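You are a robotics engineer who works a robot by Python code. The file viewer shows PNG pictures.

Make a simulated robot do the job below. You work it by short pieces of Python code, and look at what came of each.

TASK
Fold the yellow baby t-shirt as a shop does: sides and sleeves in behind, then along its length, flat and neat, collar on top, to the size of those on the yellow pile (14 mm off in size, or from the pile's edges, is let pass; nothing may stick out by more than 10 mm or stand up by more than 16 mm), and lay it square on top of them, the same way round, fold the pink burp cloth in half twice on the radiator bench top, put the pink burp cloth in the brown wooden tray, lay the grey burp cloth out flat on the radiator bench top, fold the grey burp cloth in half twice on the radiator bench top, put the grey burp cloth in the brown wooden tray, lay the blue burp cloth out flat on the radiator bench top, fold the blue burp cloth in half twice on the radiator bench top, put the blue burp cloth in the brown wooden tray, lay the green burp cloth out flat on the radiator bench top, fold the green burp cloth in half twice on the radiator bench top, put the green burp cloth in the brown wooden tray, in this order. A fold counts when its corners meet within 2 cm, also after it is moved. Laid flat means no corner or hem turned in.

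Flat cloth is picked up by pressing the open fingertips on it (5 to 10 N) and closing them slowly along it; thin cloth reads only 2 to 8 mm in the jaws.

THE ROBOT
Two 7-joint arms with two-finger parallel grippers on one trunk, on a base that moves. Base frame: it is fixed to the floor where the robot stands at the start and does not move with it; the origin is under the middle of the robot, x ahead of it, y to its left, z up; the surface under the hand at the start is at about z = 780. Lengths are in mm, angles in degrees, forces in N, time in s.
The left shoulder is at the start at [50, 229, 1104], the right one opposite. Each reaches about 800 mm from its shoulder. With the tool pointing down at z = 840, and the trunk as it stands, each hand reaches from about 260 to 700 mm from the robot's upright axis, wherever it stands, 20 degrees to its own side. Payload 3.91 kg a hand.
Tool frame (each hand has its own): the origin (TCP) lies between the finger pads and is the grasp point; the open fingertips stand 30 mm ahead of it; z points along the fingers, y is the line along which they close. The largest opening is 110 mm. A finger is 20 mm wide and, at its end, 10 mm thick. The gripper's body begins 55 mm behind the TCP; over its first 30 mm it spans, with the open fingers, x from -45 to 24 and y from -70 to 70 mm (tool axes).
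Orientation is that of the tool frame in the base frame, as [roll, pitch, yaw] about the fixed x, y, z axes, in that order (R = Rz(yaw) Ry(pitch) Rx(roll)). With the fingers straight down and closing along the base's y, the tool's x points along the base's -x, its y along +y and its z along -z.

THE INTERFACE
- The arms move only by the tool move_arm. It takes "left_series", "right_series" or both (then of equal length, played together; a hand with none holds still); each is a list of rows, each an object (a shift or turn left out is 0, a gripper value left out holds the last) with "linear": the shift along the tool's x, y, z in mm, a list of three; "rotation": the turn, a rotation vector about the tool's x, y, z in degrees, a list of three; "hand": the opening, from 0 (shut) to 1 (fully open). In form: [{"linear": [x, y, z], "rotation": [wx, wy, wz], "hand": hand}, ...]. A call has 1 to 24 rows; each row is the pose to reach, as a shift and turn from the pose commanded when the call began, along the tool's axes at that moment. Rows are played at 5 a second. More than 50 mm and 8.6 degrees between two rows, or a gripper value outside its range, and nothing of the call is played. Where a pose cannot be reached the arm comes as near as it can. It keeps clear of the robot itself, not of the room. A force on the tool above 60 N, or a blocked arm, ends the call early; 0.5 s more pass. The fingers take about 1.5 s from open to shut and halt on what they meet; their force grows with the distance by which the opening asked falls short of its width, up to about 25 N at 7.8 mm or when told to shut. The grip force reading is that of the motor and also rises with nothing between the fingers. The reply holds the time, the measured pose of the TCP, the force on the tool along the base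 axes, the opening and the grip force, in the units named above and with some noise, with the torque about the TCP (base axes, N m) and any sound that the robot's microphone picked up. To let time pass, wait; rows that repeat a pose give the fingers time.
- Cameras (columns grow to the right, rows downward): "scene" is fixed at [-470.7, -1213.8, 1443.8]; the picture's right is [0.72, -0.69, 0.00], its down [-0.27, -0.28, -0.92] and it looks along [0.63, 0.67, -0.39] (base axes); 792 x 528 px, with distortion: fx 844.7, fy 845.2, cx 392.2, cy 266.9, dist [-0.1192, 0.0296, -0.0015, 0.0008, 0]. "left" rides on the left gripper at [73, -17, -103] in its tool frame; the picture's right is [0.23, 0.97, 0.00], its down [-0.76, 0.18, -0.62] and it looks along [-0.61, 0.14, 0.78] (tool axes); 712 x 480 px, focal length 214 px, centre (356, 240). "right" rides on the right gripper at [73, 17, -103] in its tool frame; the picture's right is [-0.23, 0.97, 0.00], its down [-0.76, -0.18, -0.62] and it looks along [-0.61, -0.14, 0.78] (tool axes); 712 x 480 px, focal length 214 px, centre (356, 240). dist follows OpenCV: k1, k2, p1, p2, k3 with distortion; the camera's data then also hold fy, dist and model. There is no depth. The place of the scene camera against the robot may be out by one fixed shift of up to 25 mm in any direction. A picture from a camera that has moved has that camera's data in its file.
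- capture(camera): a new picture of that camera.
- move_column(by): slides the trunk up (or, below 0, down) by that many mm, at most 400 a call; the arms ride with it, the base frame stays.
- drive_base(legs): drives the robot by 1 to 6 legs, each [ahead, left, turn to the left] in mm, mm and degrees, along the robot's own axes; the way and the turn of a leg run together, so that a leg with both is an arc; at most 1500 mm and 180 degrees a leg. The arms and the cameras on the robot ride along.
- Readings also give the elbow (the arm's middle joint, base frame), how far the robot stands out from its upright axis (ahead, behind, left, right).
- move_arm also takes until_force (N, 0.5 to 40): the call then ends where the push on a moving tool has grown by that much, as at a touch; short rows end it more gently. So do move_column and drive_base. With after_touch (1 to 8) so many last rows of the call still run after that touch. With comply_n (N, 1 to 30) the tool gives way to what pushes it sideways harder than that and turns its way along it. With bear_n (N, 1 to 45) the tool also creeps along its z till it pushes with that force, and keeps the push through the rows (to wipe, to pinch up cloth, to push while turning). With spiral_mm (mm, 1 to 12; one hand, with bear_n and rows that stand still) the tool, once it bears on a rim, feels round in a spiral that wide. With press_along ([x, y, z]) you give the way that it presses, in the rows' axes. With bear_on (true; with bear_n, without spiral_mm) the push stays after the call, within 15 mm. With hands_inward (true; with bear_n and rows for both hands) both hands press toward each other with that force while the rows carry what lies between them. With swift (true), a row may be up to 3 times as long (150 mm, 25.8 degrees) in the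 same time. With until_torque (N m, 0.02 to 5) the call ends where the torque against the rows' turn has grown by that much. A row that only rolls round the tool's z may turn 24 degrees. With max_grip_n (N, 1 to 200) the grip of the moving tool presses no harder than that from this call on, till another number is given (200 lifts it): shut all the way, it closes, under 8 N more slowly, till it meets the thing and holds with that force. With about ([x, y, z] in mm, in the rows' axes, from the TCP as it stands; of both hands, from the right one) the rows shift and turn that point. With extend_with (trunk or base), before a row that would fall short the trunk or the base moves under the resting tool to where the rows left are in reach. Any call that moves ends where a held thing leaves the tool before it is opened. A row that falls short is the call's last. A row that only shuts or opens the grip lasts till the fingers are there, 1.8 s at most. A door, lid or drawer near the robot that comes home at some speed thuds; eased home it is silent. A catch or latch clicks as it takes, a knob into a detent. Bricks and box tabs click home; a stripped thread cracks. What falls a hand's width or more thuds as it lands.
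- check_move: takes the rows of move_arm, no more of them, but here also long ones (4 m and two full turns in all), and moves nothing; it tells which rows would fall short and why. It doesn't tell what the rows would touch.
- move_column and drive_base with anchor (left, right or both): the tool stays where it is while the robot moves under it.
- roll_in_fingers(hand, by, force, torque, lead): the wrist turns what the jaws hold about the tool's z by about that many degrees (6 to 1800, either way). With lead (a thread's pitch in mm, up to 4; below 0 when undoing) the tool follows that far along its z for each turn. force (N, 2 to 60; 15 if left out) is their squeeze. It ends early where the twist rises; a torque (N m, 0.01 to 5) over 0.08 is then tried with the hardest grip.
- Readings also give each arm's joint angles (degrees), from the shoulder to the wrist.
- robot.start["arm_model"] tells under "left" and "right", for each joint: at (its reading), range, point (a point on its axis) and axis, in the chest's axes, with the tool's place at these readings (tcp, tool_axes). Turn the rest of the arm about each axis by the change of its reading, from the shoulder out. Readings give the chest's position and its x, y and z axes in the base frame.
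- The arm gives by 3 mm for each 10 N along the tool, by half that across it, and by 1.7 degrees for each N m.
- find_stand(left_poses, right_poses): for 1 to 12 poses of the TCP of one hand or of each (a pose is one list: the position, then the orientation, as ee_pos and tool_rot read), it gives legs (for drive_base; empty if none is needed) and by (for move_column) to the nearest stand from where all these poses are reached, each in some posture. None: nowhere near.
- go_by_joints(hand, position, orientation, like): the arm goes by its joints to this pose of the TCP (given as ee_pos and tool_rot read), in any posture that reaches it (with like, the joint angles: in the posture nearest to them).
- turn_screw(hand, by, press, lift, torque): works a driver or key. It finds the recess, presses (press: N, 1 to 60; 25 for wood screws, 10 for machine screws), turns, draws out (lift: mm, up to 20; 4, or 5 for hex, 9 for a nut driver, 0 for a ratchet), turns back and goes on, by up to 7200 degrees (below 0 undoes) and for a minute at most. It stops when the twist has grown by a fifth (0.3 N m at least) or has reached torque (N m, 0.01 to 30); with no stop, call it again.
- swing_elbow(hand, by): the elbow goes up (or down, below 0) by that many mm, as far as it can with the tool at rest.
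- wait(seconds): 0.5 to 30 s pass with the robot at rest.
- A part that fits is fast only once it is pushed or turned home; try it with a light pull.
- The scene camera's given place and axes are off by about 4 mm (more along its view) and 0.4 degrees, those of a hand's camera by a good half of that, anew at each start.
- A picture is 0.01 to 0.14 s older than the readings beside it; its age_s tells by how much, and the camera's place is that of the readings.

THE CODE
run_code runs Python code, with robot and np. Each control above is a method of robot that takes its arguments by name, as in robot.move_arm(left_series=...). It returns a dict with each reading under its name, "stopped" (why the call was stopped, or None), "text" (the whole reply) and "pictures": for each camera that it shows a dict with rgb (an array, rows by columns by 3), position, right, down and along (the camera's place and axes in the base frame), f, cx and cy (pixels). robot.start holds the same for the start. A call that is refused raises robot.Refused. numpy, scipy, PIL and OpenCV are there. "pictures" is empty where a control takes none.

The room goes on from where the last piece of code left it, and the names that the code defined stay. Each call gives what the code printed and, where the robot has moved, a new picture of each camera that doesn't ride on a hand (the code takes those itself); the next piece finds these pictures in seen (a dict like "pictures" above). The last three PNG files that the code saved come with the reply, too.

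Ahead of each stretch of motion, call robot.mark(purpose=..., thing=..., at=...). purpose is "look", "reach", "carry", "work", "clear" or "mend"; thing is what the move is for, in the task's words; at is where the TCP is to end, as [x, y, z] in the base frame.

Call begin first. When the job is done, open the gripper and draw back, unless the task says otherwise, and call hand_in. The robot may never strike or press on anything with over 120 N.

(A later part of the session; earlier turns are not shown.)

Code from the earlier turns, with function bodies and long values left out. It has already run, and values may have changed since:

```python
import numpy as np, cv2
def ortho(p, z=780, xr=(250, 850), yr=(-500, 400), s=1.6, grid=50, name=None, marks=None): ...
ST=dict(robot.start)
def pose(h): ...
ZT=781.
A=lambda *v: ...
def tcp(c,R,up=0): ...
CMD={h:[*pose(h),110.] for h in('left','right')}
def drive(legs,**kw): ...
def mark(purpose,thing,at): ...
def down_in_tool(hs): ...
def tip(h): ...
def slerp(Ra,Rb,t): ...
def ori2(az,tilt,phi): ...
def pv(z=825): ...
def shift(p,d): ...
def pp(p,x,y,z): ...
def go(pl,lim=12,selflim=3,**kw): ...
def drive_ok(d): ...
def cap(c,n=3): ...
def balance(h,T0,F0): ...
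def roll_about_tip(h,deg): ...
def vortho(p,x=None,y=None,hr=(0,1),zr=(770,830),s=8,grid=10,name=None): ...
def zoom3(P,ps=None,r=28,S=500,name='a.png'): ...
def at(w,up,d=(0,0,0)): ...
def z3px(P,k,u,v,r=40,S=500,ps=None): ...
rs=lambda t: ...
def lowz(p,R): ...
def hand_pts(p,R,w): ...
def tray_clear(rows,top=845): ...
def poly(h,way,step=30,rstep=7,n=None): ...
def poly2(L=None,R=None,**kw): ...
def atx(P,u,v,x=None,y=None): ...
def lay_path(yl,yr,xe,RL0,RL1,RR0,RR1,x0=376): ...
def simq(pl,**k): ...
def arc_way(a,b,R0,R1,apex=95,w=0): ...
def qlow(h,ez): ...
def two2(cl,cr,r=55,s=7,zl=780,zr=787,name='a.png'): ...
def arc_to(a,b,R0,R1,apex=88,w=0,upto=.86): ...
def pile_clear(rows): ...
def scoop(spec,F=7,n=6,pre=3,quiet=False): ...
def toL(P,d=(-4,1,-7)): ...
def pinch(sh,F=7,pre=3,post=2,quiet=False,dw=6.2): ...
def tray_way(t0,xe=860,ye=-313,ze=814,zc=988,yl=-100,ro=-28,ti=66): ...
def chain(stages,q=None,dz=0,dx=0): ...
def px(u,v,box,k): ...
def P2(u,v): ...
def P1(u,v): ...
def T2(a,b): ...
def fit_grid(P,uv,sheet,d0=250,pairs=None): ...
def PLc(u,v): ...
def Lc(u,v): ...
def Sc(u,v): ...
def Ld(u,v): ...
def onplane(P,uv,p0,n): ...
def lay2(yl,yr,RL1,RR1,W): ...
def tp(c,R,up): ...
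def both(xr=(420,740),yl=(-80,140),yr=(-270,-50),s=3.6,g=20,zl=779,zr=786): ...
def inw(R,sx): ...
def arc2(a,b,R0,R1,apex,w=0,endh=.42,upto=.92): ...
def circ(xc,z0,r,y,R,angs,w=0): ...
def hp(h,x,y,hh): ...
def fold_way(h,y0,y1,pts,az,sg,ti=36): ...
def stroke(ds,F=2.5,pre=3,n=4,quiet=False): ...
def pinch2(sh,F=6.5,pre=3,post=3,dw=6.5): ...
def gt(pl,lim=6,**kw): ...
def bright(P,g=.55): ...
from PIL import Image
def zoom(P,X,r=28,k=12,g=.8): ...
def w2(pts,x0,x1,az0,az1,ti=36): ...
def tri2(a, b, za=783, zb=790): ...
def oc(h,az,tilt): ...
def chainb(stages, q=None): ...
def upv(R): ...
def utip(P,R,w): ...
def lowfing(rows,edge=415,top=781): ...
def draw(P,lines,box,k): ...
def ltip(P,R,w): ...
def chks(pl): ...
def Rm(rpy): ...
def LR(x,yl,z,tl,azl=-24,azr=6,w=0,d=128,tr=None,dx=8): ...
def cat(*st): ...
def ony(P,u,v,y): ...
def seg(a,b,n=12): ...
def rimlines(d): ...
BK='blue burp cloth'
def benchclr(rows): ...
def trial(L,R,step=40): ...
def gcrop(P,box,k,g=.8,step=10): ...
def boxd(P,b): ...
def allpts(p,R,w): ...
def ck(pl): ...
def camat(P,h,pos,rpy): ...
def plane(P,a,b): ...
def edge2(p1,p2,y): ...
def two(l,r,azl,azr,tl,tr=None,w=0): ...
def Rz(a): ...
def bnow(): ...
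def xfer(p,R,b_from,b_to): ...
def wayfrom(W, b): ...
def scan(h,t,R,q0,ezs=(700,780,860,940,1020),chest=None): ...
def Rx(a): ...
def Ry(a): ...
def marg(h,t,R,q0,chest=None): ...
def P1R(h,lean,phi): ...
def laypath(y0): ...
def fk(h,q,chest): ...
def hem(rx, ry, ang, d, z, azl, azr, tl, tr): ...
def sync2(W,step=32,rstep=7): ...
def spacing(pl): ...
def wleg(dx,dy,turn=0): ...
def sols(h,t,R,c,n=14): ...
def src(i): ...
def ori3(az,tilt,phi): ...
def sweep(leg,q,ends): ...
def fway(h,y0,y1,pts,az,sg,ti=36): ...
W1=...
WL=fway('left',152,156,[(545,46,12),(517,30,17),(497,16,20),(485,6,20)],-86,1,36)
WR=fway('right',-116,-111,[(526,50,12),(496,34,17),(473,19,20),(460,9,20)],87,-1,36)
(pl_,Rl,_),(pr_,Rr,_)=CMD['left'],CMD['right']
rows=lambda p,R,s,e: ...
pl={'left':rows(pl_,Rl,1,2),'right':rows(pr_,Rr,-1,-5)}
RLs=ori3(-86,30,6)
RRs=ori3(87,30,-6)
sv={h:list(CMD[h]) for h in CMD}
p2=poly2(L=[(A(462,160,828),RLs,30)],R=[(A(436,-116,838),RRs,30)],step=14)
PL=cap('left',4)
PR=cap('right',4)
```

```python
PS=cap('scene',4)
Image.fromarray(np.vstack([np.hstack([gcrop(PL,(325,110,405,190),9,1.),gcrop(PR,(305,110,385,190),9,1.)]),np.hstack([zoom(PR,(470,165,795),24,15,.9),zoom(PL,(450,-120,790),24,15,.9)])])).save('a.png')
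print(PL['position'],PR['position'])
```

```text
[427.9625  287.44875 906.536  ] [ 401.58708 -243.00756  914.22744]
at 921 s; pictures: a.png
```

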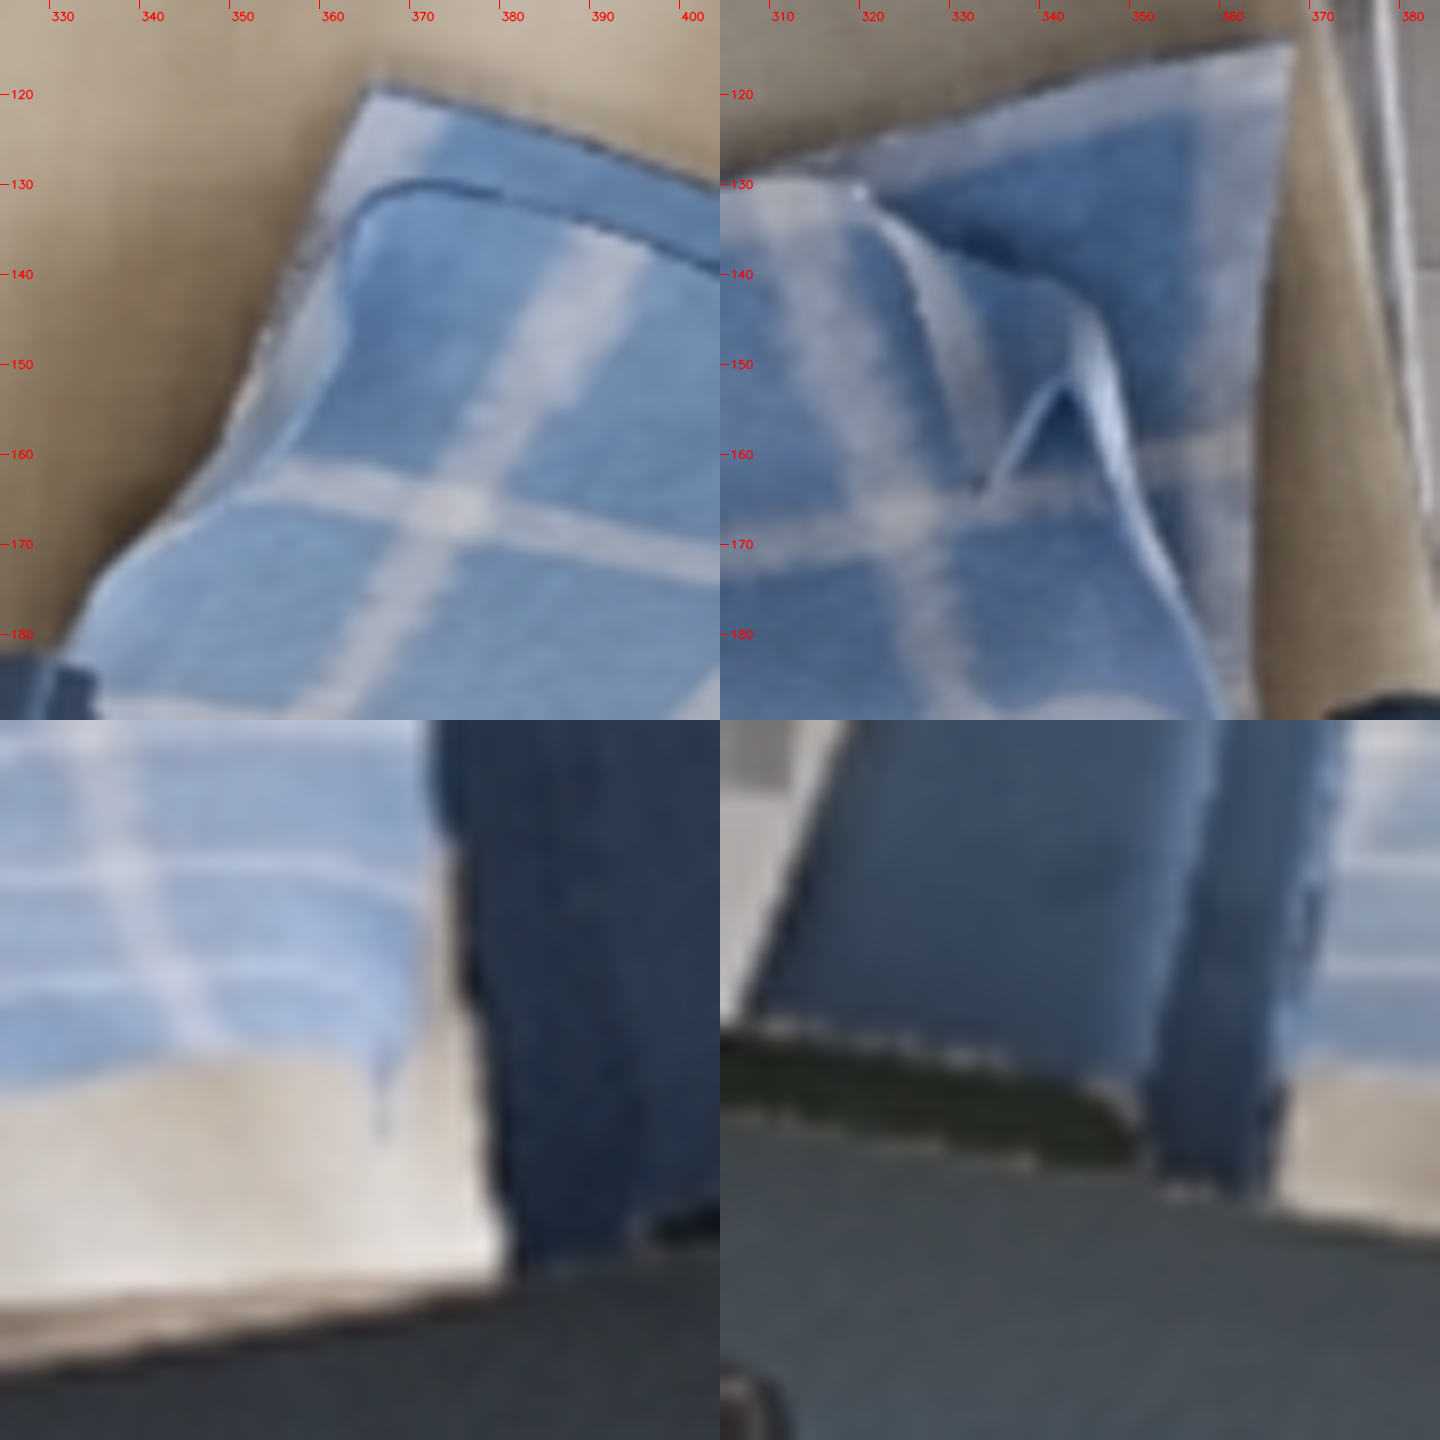

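```python
RLs=ori3(-86,25,0);RRs=ori3(87,25,0)
cL=(457,122);cR=(448,-88)
mark('work',BK,tcp((468,183),RLs,0))
pl=poly2(L=[(tp((458,126),RLs,24),RLs,0),(tp(cL,RLs,8),RLs,0),(tp(cL,RLs,1),RLs,0)],R=[(tp((446,-90),RRs,34),RRs,0),(tp(cR,RRs,17),RRs,0),(tp(cR,RRs,10),RRs,0)],step=11)
go(pl,quiet=True);print(ST['left_ft_force'],ST['right_ft_force'])
Lp,Rp_=CMD['left'][0].copy(),CMD['right'][0].copy()
dl=[(0,0)]*4+[(4,2),(8,7),(11,15),(12,25),(12,35),(11,45),(10,54),(10,60)];dr=[(0,0)]*4+[(-1,-2),(-2,-7),(-3,-14),(-4,-23),(-6,-32),(-9,-41),(-12,-49),(-14,-54)]
pl={'left':[(Lp+A(*d,0),RLs,0) for d in dl],'right':[(Rp_+A(*d,0),RRs,0) for d in dr]}
go(pl,bear_n=2.3,press_along=down_in_tool(['left','right']))
for h in('left','right'): print(h,round(pose(h)[0][2]-tcp((0,0),CMD[h][1])[2]+ZT,1),tip(h))
PL=cap('left',4);PR=cap('right',4)
Image.fromarray(np.hstack([gcrop(PL,(260,110,540,290),2.8,.9,20),gcrop(PR,(170,110,450,290),2.8,.9,20)])).save('a.png')
both((400,620),(40,220),(-180,0),4,10,779,788)
```

```text
{'left': (124, 'wrist', 'lstrut'), 'right': (130, 'wrist', 'bar'), 'self': (160, 'fing', 'fing')}
  reply: ['stops so far: 1']
[0.2, -0.3, 0.1] [-0.3, -0.1, -0.7]
{'left': (131, 'wrist', 'lstrut'), 'right': (144, 'wrist', 'bar'), 'self': (160, 'fing', 'fing')}
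  reply: ['stops so far: 1']
t 925.4 stopped None base [45.0, 11.3, 0.3] chest [44.3, 10.3, 1024.3]
  left [465.7, 187.6, 808.5] [-179.9, 25.0, 93.9] F [0.0, -0.3, 0.1] w 0.0 g 20.1 elb [253.0, 442.0, 851.1] q [39, 43, -32, 113, -102, 98, 143] err [0. 0. 0.]
  right [433.8, -146.5, 816.0] [-179.8, 25.3, -92.8] F [0.4, 0.8, 3.0] w 0.0 g 19.6 elb [262.1, -477.0, 979.1] q [73, 60, -78, 121, 94, -70, -29] err [0. 0. 0.]
[(137, 'wrist', 'lstrut'), (159, 'wrist', 'bar')] (275, 'fing', 'fing')
left 777.9 [466.5100952  174.94727012 781.3108078 ]
right 785.5 [ 434.5308807  -133.69976384  788.87768875]
at 925 s; pictures: scene, a.png, o.png
```

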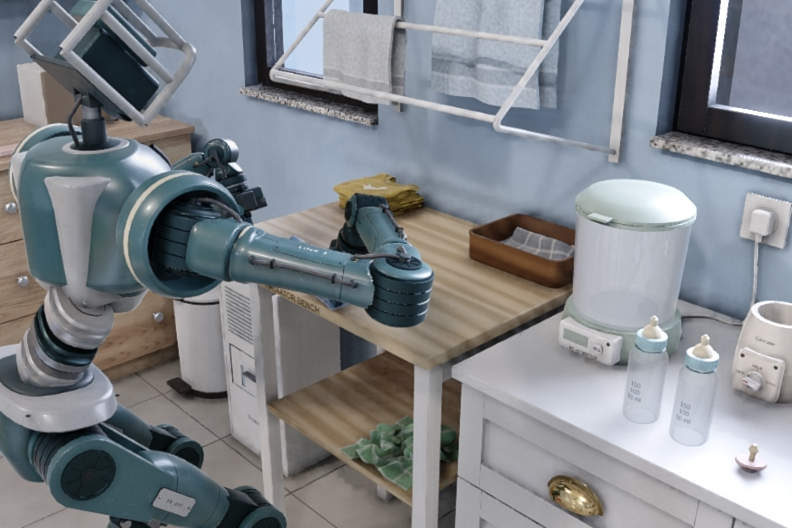

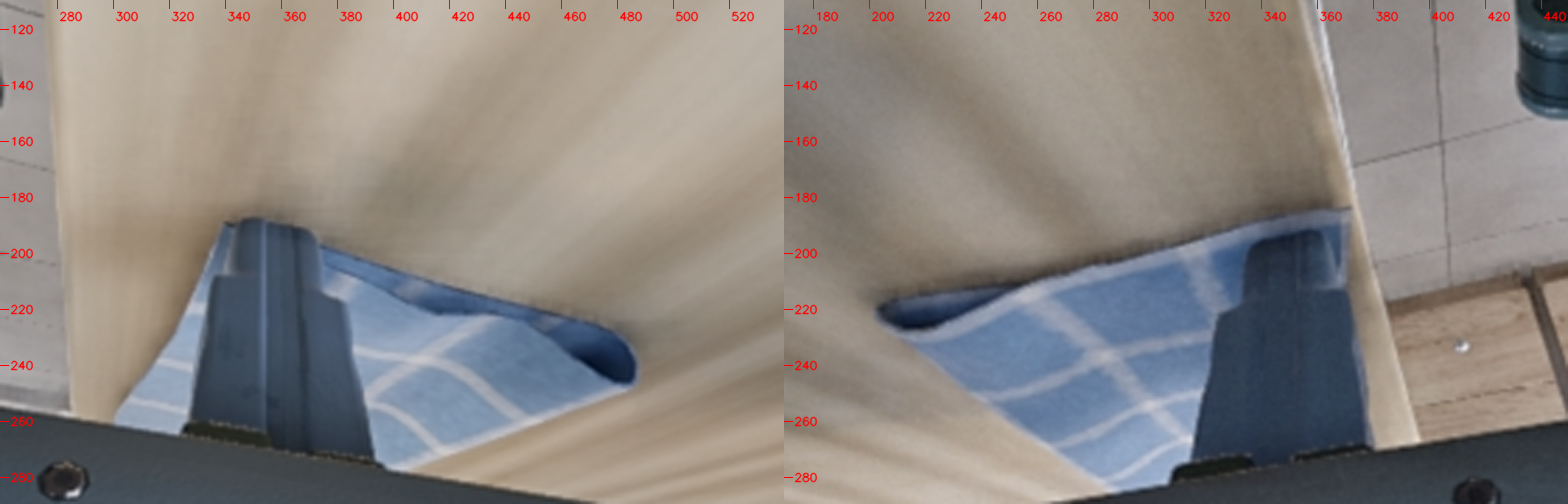

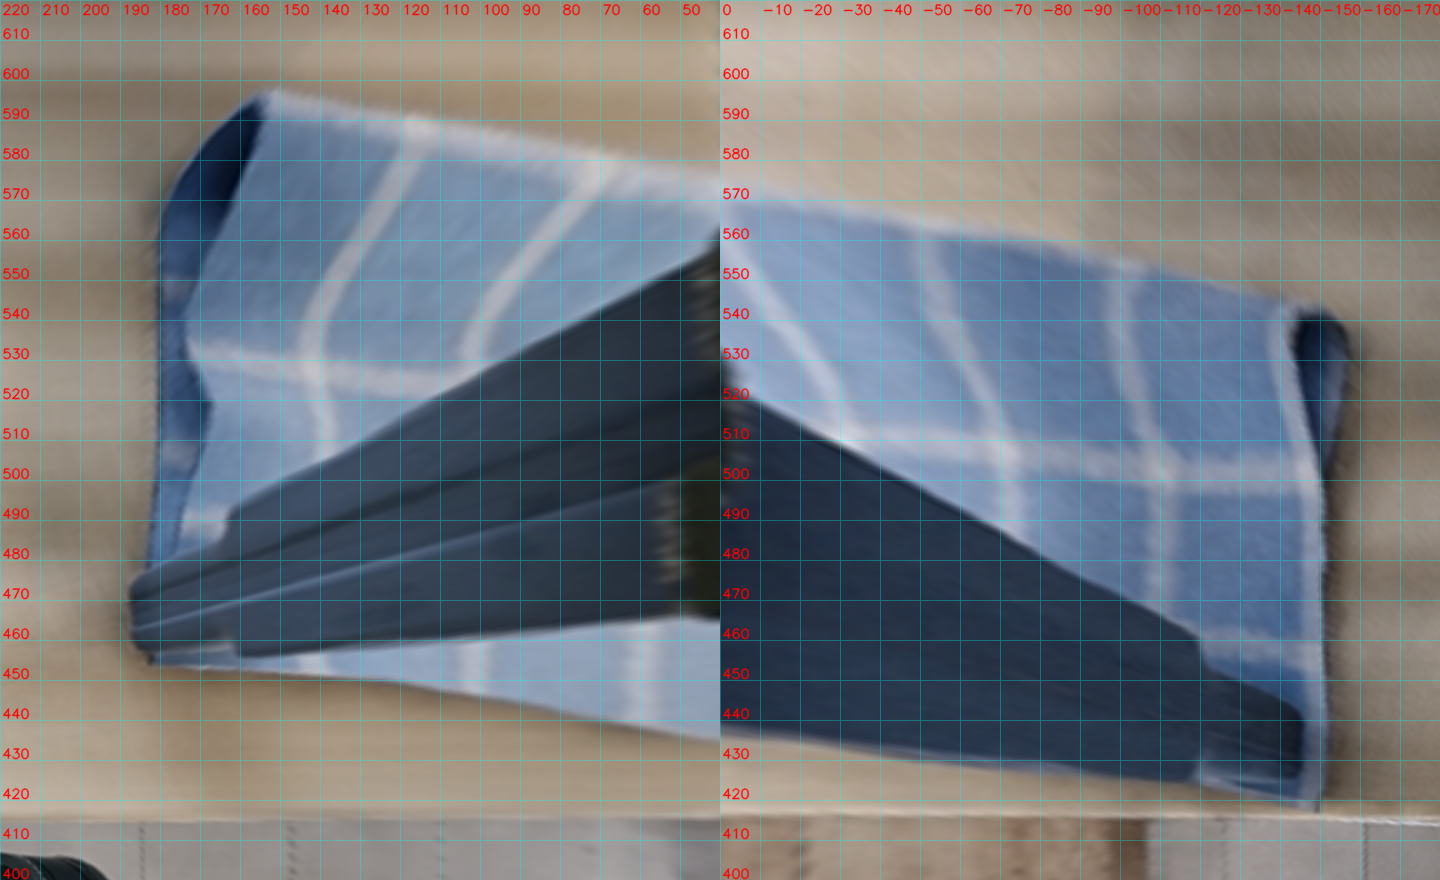

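```python
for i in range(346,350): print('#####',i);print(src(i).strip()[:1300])
tl,tr=tip('left'),tip('right')
R2=ori2(0,36,3);RLv=ori3(-86,25,0)
Wa=dict(L=[(tl+A(0,3,18),RLs,0),(A(490,290,850),RLv,0)],R=[(tr+A(0,-3,18),RRs,0),(A(462,-146,845),slerp(RRs,R2,.55),25),(tp((472,-140),R2,36),R2,40)])
pts=[(-118,24,1),(-100,68,-2),(-62,106,-6),(-5,124,-10),(55,112,-14),(105,80,-18),(138,42,-20),(152,22,-20)]
q=chainb([Wa,dict(R=w2(pts,474,508,0,0))])
print(ck(poly2(R=Wa['R']+w2(pts,474,508,0,0),step=30)))
```

```text
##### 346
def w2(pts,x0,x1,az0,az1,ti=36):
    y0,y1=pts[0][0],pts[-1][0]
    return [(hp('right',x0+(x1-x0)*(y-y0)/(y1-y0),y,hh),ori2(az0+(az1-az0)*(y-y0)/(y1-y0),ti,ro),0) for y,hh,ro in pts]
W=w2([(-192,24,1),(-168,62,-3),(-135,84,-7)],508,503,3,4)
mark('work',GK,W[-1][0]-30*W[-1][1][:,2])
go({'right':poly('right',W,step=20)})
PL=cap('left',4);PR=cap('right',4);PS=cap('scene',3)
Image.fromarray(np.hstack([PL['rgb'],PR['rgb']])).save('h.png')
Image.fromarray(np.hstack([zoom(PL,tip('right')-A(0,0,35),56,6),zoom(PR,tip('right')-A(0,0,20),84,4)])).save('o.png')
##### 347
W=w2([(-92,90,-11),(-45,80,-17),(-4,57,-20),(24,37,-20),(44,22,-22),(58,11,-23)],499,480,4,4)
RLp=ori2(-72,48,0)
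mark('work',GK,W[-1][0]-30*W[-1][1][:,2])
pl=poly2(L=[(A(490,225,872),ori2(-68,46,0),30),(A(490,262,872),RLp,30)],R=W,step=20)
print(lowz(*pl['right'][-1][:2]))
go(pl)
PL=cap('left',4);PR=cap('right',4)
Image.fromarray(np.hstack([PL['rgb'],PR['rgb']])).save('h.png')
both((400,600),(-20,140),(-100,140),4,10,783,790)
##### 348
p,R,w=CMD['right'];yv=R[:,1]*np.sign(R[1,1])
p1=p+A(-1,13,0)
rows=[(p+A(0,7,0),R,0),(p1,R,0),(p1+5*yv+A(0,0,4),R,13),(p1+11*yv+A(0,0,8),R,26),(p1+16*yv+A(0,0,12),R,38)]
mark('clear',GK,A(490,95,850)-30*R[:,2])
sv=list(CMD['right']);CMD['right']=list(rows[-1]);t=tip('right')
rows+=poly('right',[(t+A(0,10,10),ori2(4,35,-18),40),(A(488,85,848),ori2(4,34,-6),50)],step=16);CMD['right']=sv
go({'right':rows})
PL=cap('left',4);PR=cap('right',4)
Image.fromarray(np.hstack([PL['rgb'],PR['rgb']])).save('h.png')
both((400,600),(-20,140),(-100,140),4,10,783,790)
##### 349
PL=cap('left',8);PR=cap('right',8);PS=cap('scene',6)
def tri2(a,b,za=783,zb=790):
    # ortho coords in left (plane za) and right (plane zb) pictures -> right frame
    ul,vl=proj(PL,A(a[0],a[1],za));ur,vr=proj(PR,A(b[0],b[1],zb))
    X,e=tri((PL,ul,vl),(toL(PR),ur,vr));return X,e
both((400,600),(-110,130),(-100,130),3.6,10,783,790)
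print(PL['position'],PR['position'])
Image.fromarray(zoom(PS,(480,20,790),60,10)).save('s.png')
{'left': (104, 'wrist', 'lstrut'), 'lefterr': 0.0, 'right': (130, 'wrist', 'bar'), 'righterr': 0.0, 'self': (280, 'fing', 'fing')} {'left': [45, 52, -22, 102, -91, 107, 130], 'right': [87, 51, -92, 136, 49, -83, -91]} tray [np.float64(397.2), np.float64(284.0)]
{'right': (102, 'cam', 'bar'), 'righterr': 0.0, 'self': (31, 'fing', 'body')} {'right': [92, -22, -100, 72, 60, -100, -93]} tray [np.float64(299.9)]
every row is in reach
at 925 s; pictures: scene
```

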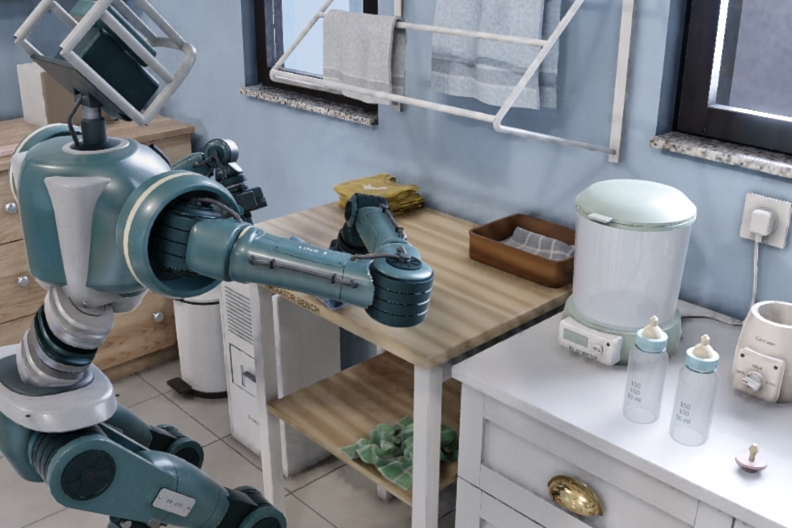

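```python
Wa['L'][-1]=(A(490,305,850),RLv,0)
mark('reach',BK,tcp((472,-140),R2,8))
go(sync2(Wa,step=28))
PL=cap('left',4);PR=cap('right',4)
Image.fromarray(np.hstack([bright(PL,.9)['rgb'],bright(PR,.9)['rgb']])).save('a.png')
both((400,620),(40,220),(-200,-20),4,10,779,788)
```

```text
Traceback (most recent call last):
  File "code431", line 4, in <module>
    go(sync2(Wa,step=28))
       ~~~~~^^^^^^^^^^^^
  File "code411", line 8, in sync2
    seg=np.maximum(D['left'][3],D['right'][3]);s=np.r_[0,np.cumsum(seg)];m=int(np.ceil(s[-1]))
ValueError: operands could not be broadcast together with shapes (2,) (3,)
at 925 s; pictures: none, as the robot has not moved
```

```python
Wa['L']=[(tl+A(0,3,18),RLs,0),(A(478,230,835),RLv,0),(A(490,305,850),RLv,0)]
go(sync2(Wa,step=28))
PL=cap('left',4);PR=cap('right',4)
Image.fromarray(np.hstack([bright(PL,.9)['rgb'],bright(PR,.9)['rgb']])).save('a.png')
both((400,620),(40,220),(-200,-20),4,10,779,788)
```

```text
{'left': (106, 'wrist', 'lstrut'), 'right': (130, 'wrist', 'bar'), 'self': (283, 'fing', 'fing')}
  reply: ['stops so far: 1']
t 929.5 stopped None base [45.0, 11.2, 0.3] chest [44.4, 10.1, 1023.9]
  left [489.2, 317.3, 877.3] [179.9, 25.0, 94.3] F [0.0, -0.6, 0.3] w 0.0 g 20.0 elb [229.9, 500.0, 923.1] q [48, 59, -28, 100, -86, 102, 128] err [ 0.1 -0.3  0.1]
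  right [460.1, -142.5, 845.0] [-176.7, -35.8, -2.2] F [-0.1, -0.7, 0.1] w 41.2 g 0.0 elb [306.2, -447.1, 1009.8] q [86, 51, -92, 136, 49, -84, -91] err [-0.7 -1.  -0.9]
[(139, 'wrist', 'lstrut'), (176, 'cam', 'bar')] (348, 'upper', 'upper')
at 930 s; pictures: scene, a.png, o.png
```

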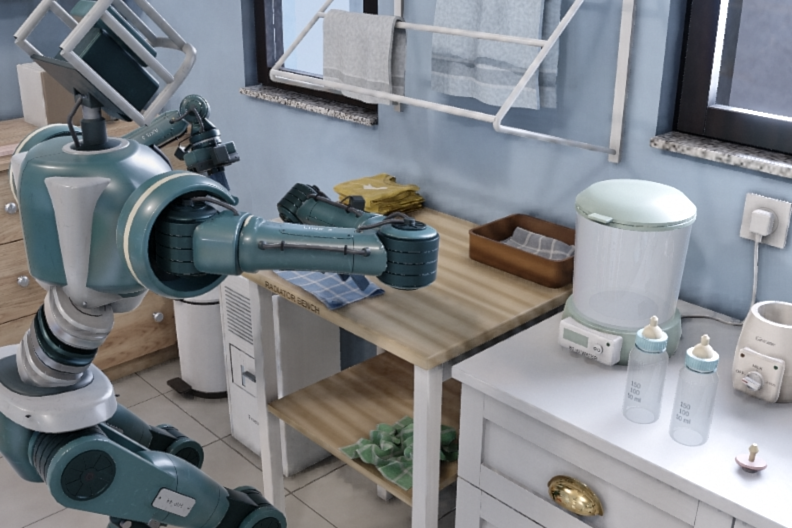

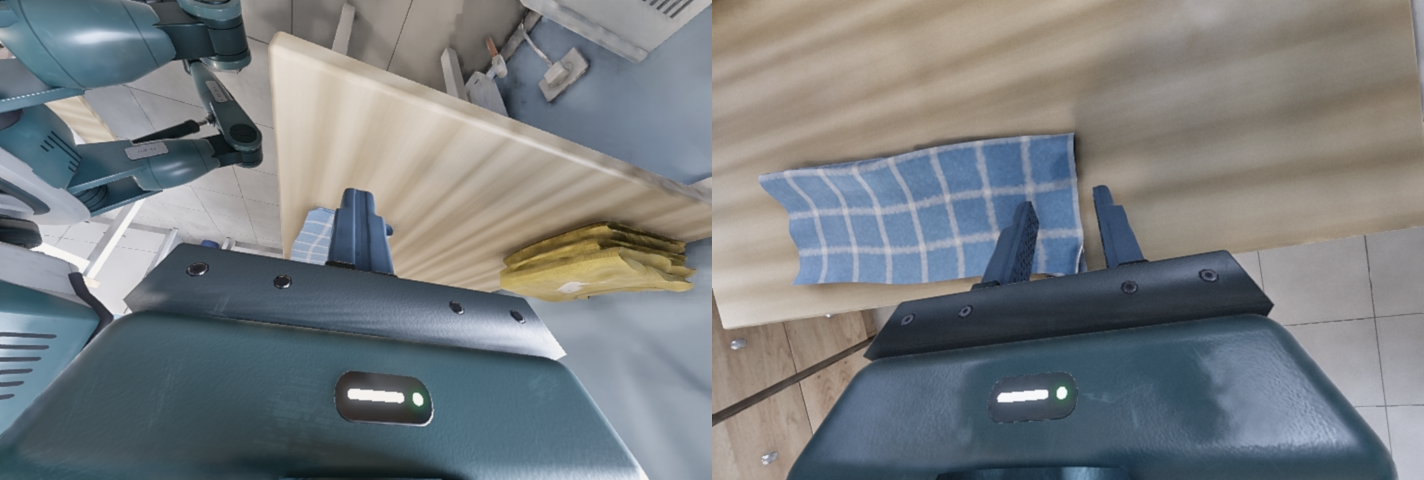

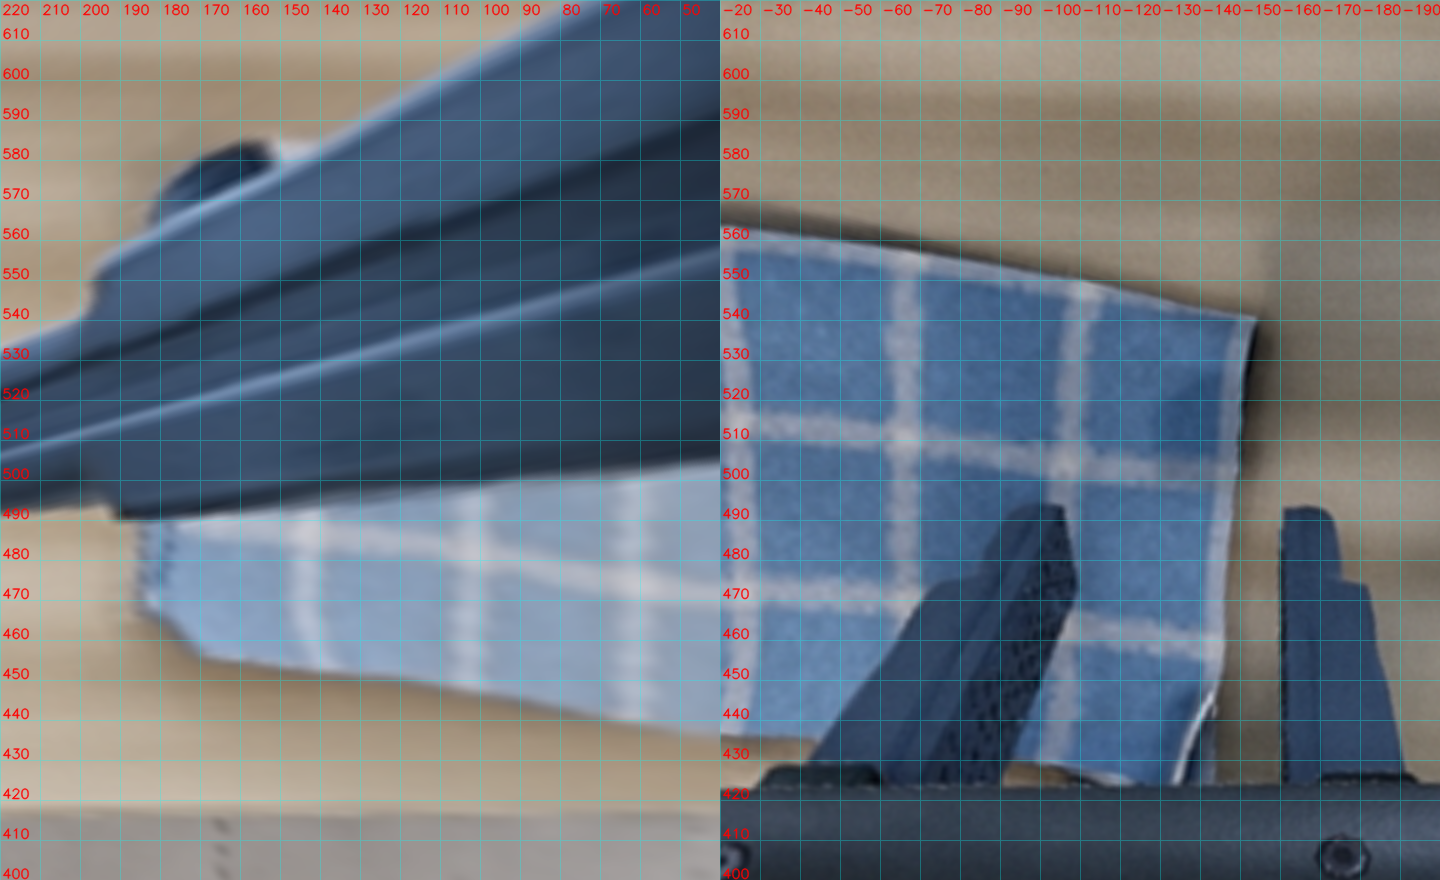

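```python
PS=cap('scene',6)
Image.fromarray(np.hstack([zoom(PS,(440,-130,785),30,12,.9),gcrop(PR,(335,225,395,285),12,1.)])).save('a.png')
Image.fromarray(np.hstack([zoom(PS,(480,160,785),30,12,.9),gcrop(PR,(40,160,160,300),6,1.)[:720]])).save('b.png')
print(PR['position'],PL['position'])
```

```text
[ 458.87416 -167.60312  969.69264] [464.81675 424.56425 941.71575]
at 930 s; pictures: a.png, b.png
```

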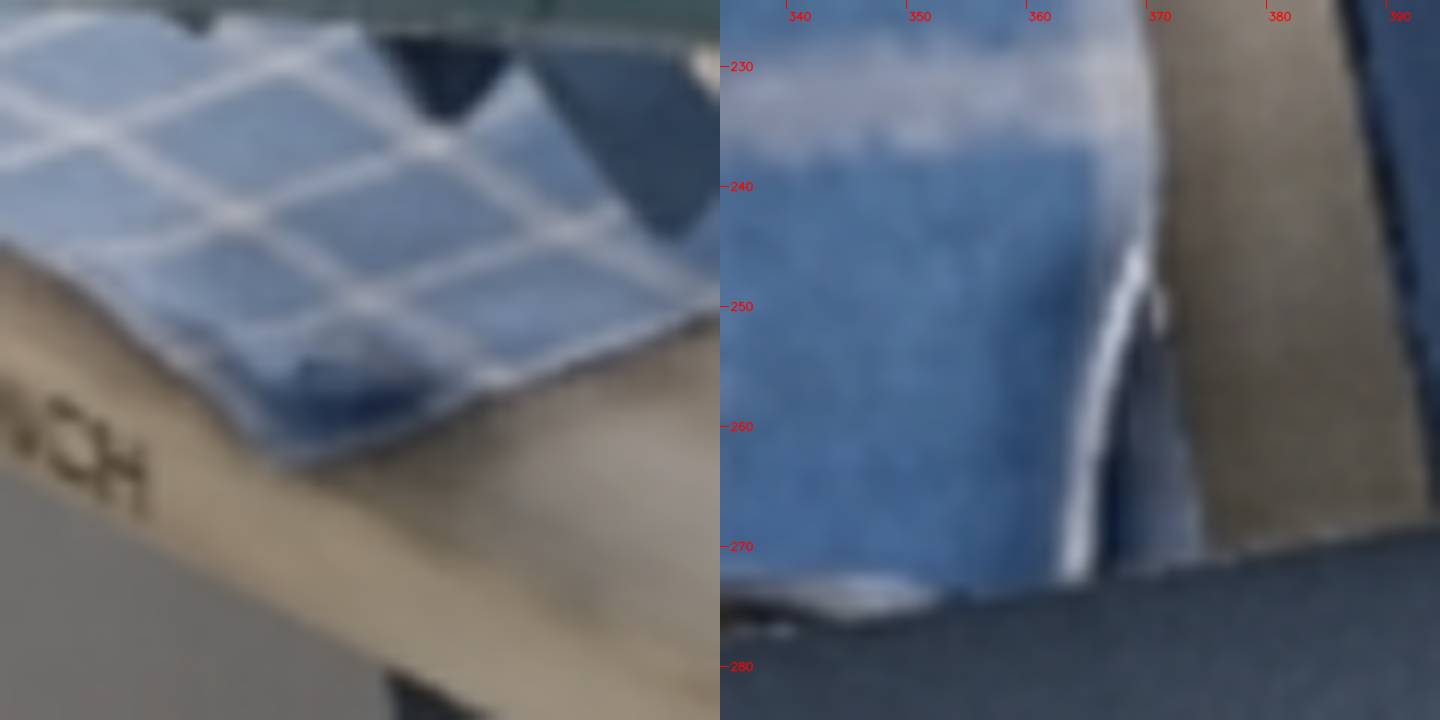

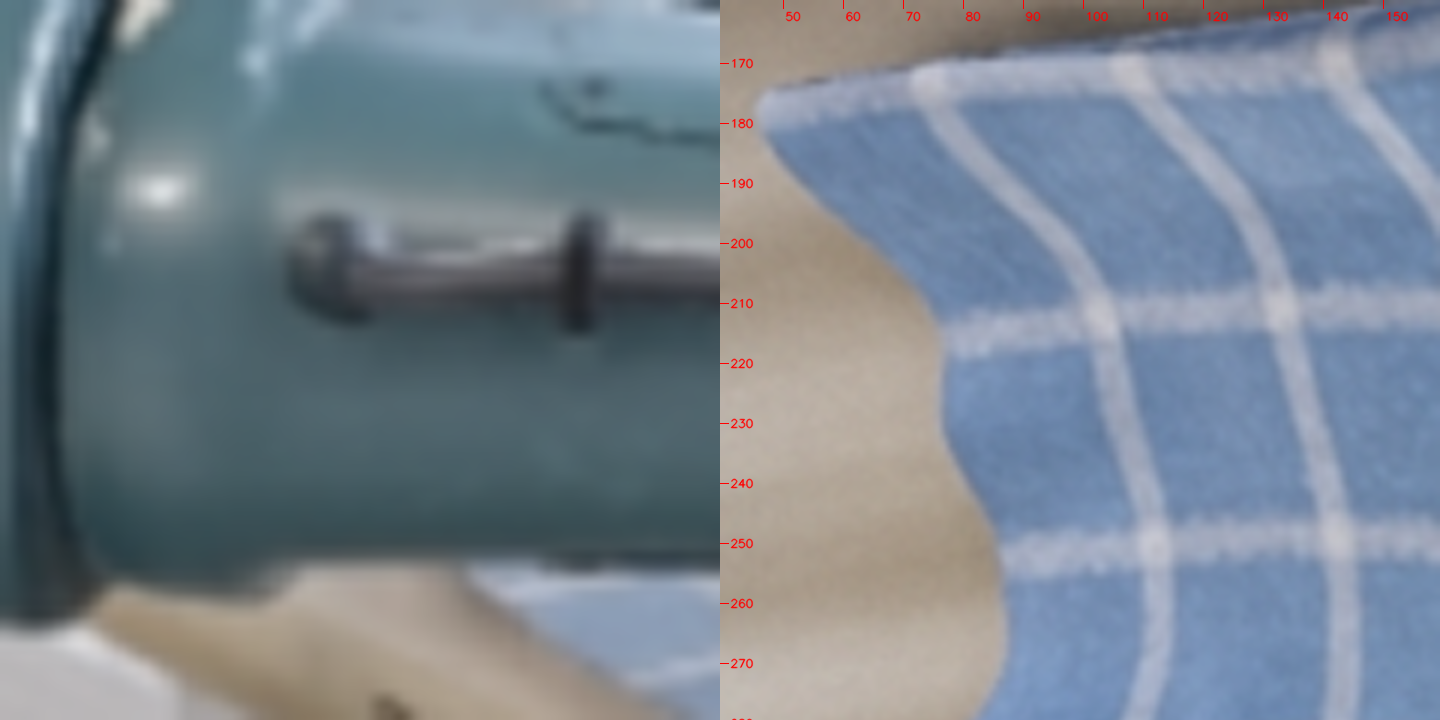

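```python
R2=ori2(-3,36,3);c=(464,-134.5)
mark('reach',BK,tcp((464,-118.5),R2,5))
go({'right':poly('right',[(tp(c,R2,18),R2,38),(tp(c,R2,8),R2,38)],step=14)},quiet=True)
PR=cap('right',3)
a=ortho(bright(PR,.9),788,(410,560),(-180,-80),6,10)
pinch2({'right':A(1,16,0)},F=6.5,post=4)
PR=cap('right',3)
b=ortho(bright(PR,.9),788,(410,560),(-180,-80),6,10)
Image.fromarray(np.hstack([a,b])).save('o.png')
PS=cap('scene',4)
Image.fromarray(np.hstack([zoom(PR,tip('right'),60,6),zoom(PS,tip('right')-A(0,0,7),36,10)])).save('r.png');print(tip('right'))
```

```text
{'right': (186, 'cam', 'bar'), 'self': (348, 'upper', 'upper')}
  reply: ['stops so far: 1']
  reply: ['stops so far: 1']
right contact z 785.3 w 
t 933.3 stopped None base [45.0, 11.2, 0.3] chest [44.1, 10.1, 1023.9]
  left [489.0, 317.4, 877.6] [179.9, 25.0, 94.3] F [0.0, -0.6, 0.2] w 0.0 g 19.6 elb [230.0, 500.0, 923.1] q [48, 59, -28, 100, -86, 102, 128] err [-0.1 -0.2  0.4]
  right [453.4, -120.6, 814.2] [-176.7, -36.3, -5.4] F [-0.4, -2.2, 6.6] w 3.5 g 25.6 elb [329.1, -420.0, 988.9] q [82, 44, -95, 135, 42, -88, -82] err [0. 0. 0.]
[ 471.21477241 -120.54937269  790.06224284]
at 933 s; pictures: scene, o.png, r.png
```

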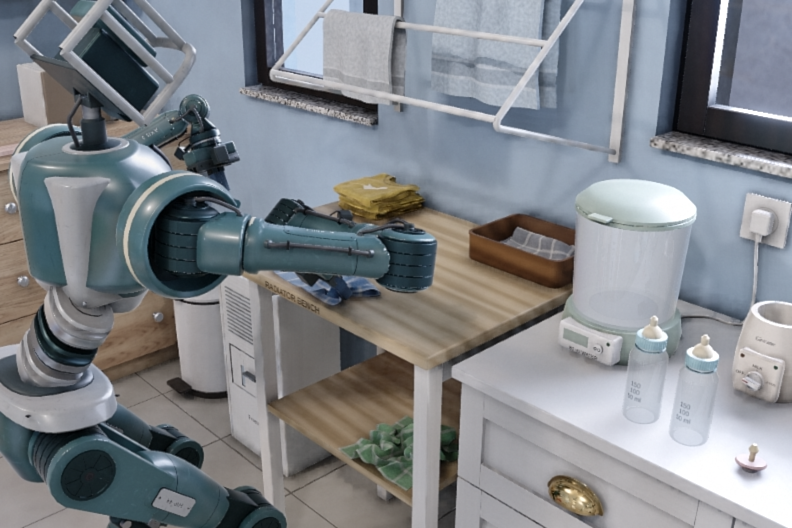

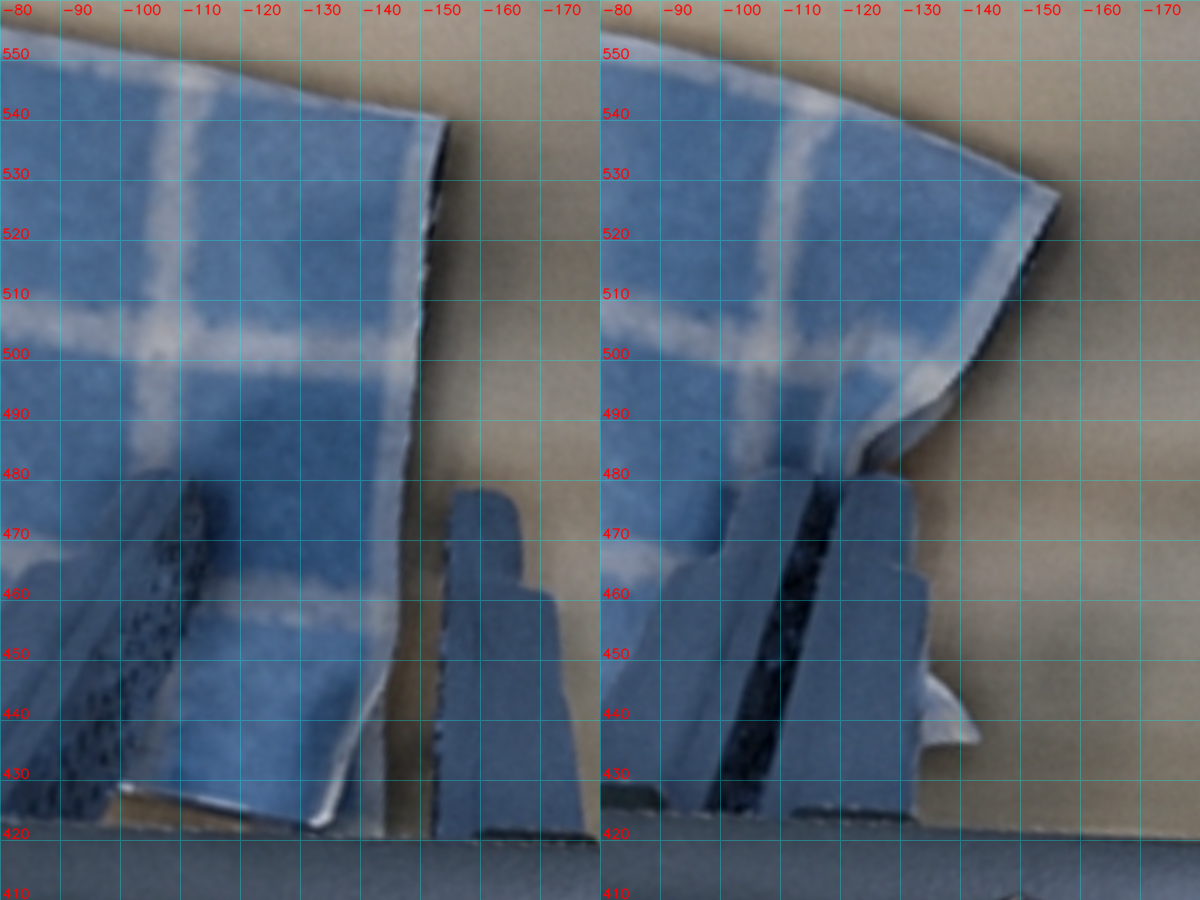

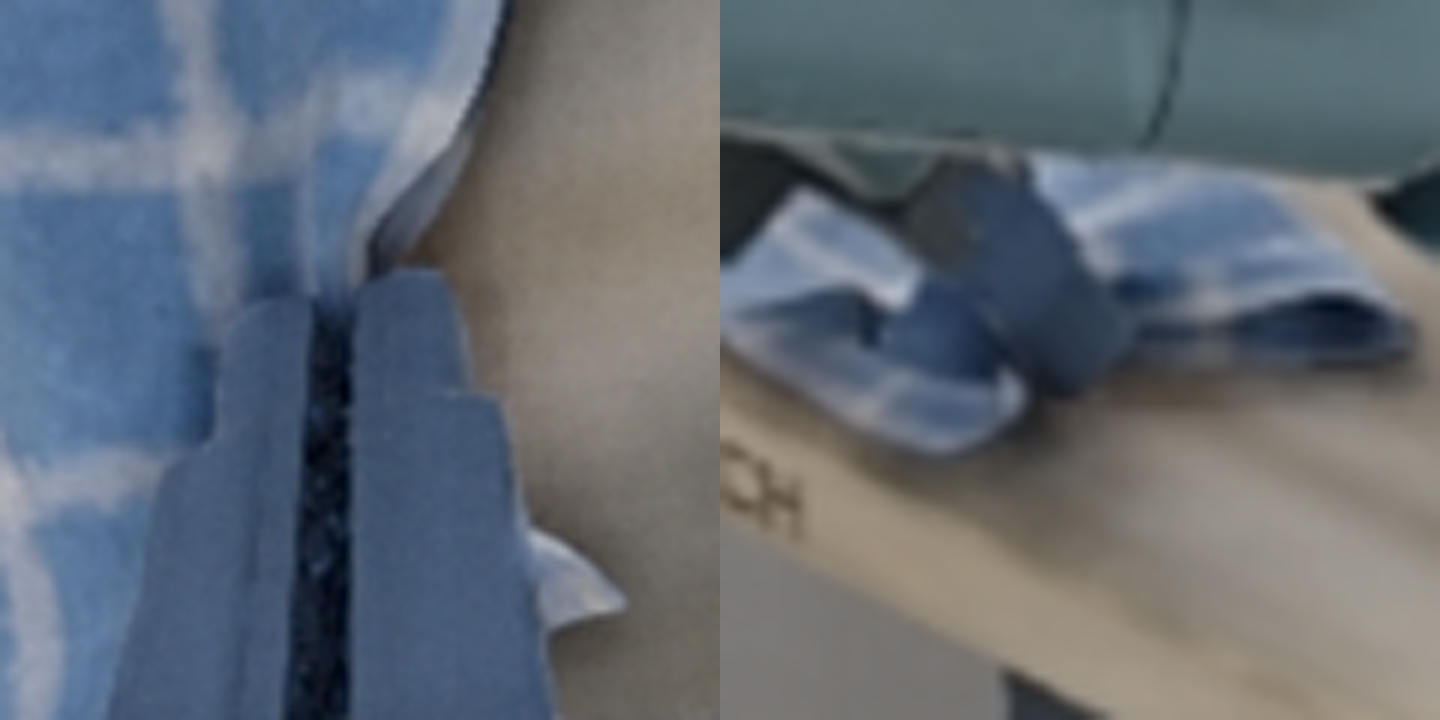

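```python
W=w2([(-119,10,2),(-115,30,1),(-98,70,-2)],471,476,-3,-3)
mark('work',BK,W[-1][0]-30*W[-1][1][:,2])
go({'right':poly('right',W,step=17)})
PL=cap('left',4);PR=cap('right',4);PS=cap('scene',4)
Image.fromarray(np.hstack([bright(PL,.9)['rgb'],bright(PR,.9)['rgb']])).save('a.png')
Image.fromarray(np.hstack([zoom(PS,tip('right')-A(0,0,35),45,8),zoom(PR,tip('right')-A(0,0,20),90,4)])).save('o.png')
```

```text
{'right': (147, 'cam', 'bar'), 'self': (307, 'upper', 'wrist')}
  reply: ['stops so far: 1']
t 934.8 stopped None base [45.0, 11.2, 0.3] chest [44.4, 10.0, 1023.9]
  left [489.3, 317.3, 877.5] [179.9, 25.0, 94.3] F [-0.1, -0.5, 0.1] w 0.0 g 19.6 elb [230.0, 500.0, 923.1] q [48, 59, -28, 100, -86, 102, 128] err [ 0.2 -0.3  0.3]
  right [458.8, -96.1, 881.4] [177.7, -35.5, -1.4] F [0.1, -0.6, 0.0] w 3.5 g 24.8 elb [357.0, -386.0, 1026.9] q [91, 37, -88, 132, 57, -98, -85] err [0. 0. 0.]
[(139, 'wrist', 'lstrut'), (148, 'cam', 'bar')] (309, 'upper', 'wrist')
at 935 s; pictures: scene, a.png, o.png
```

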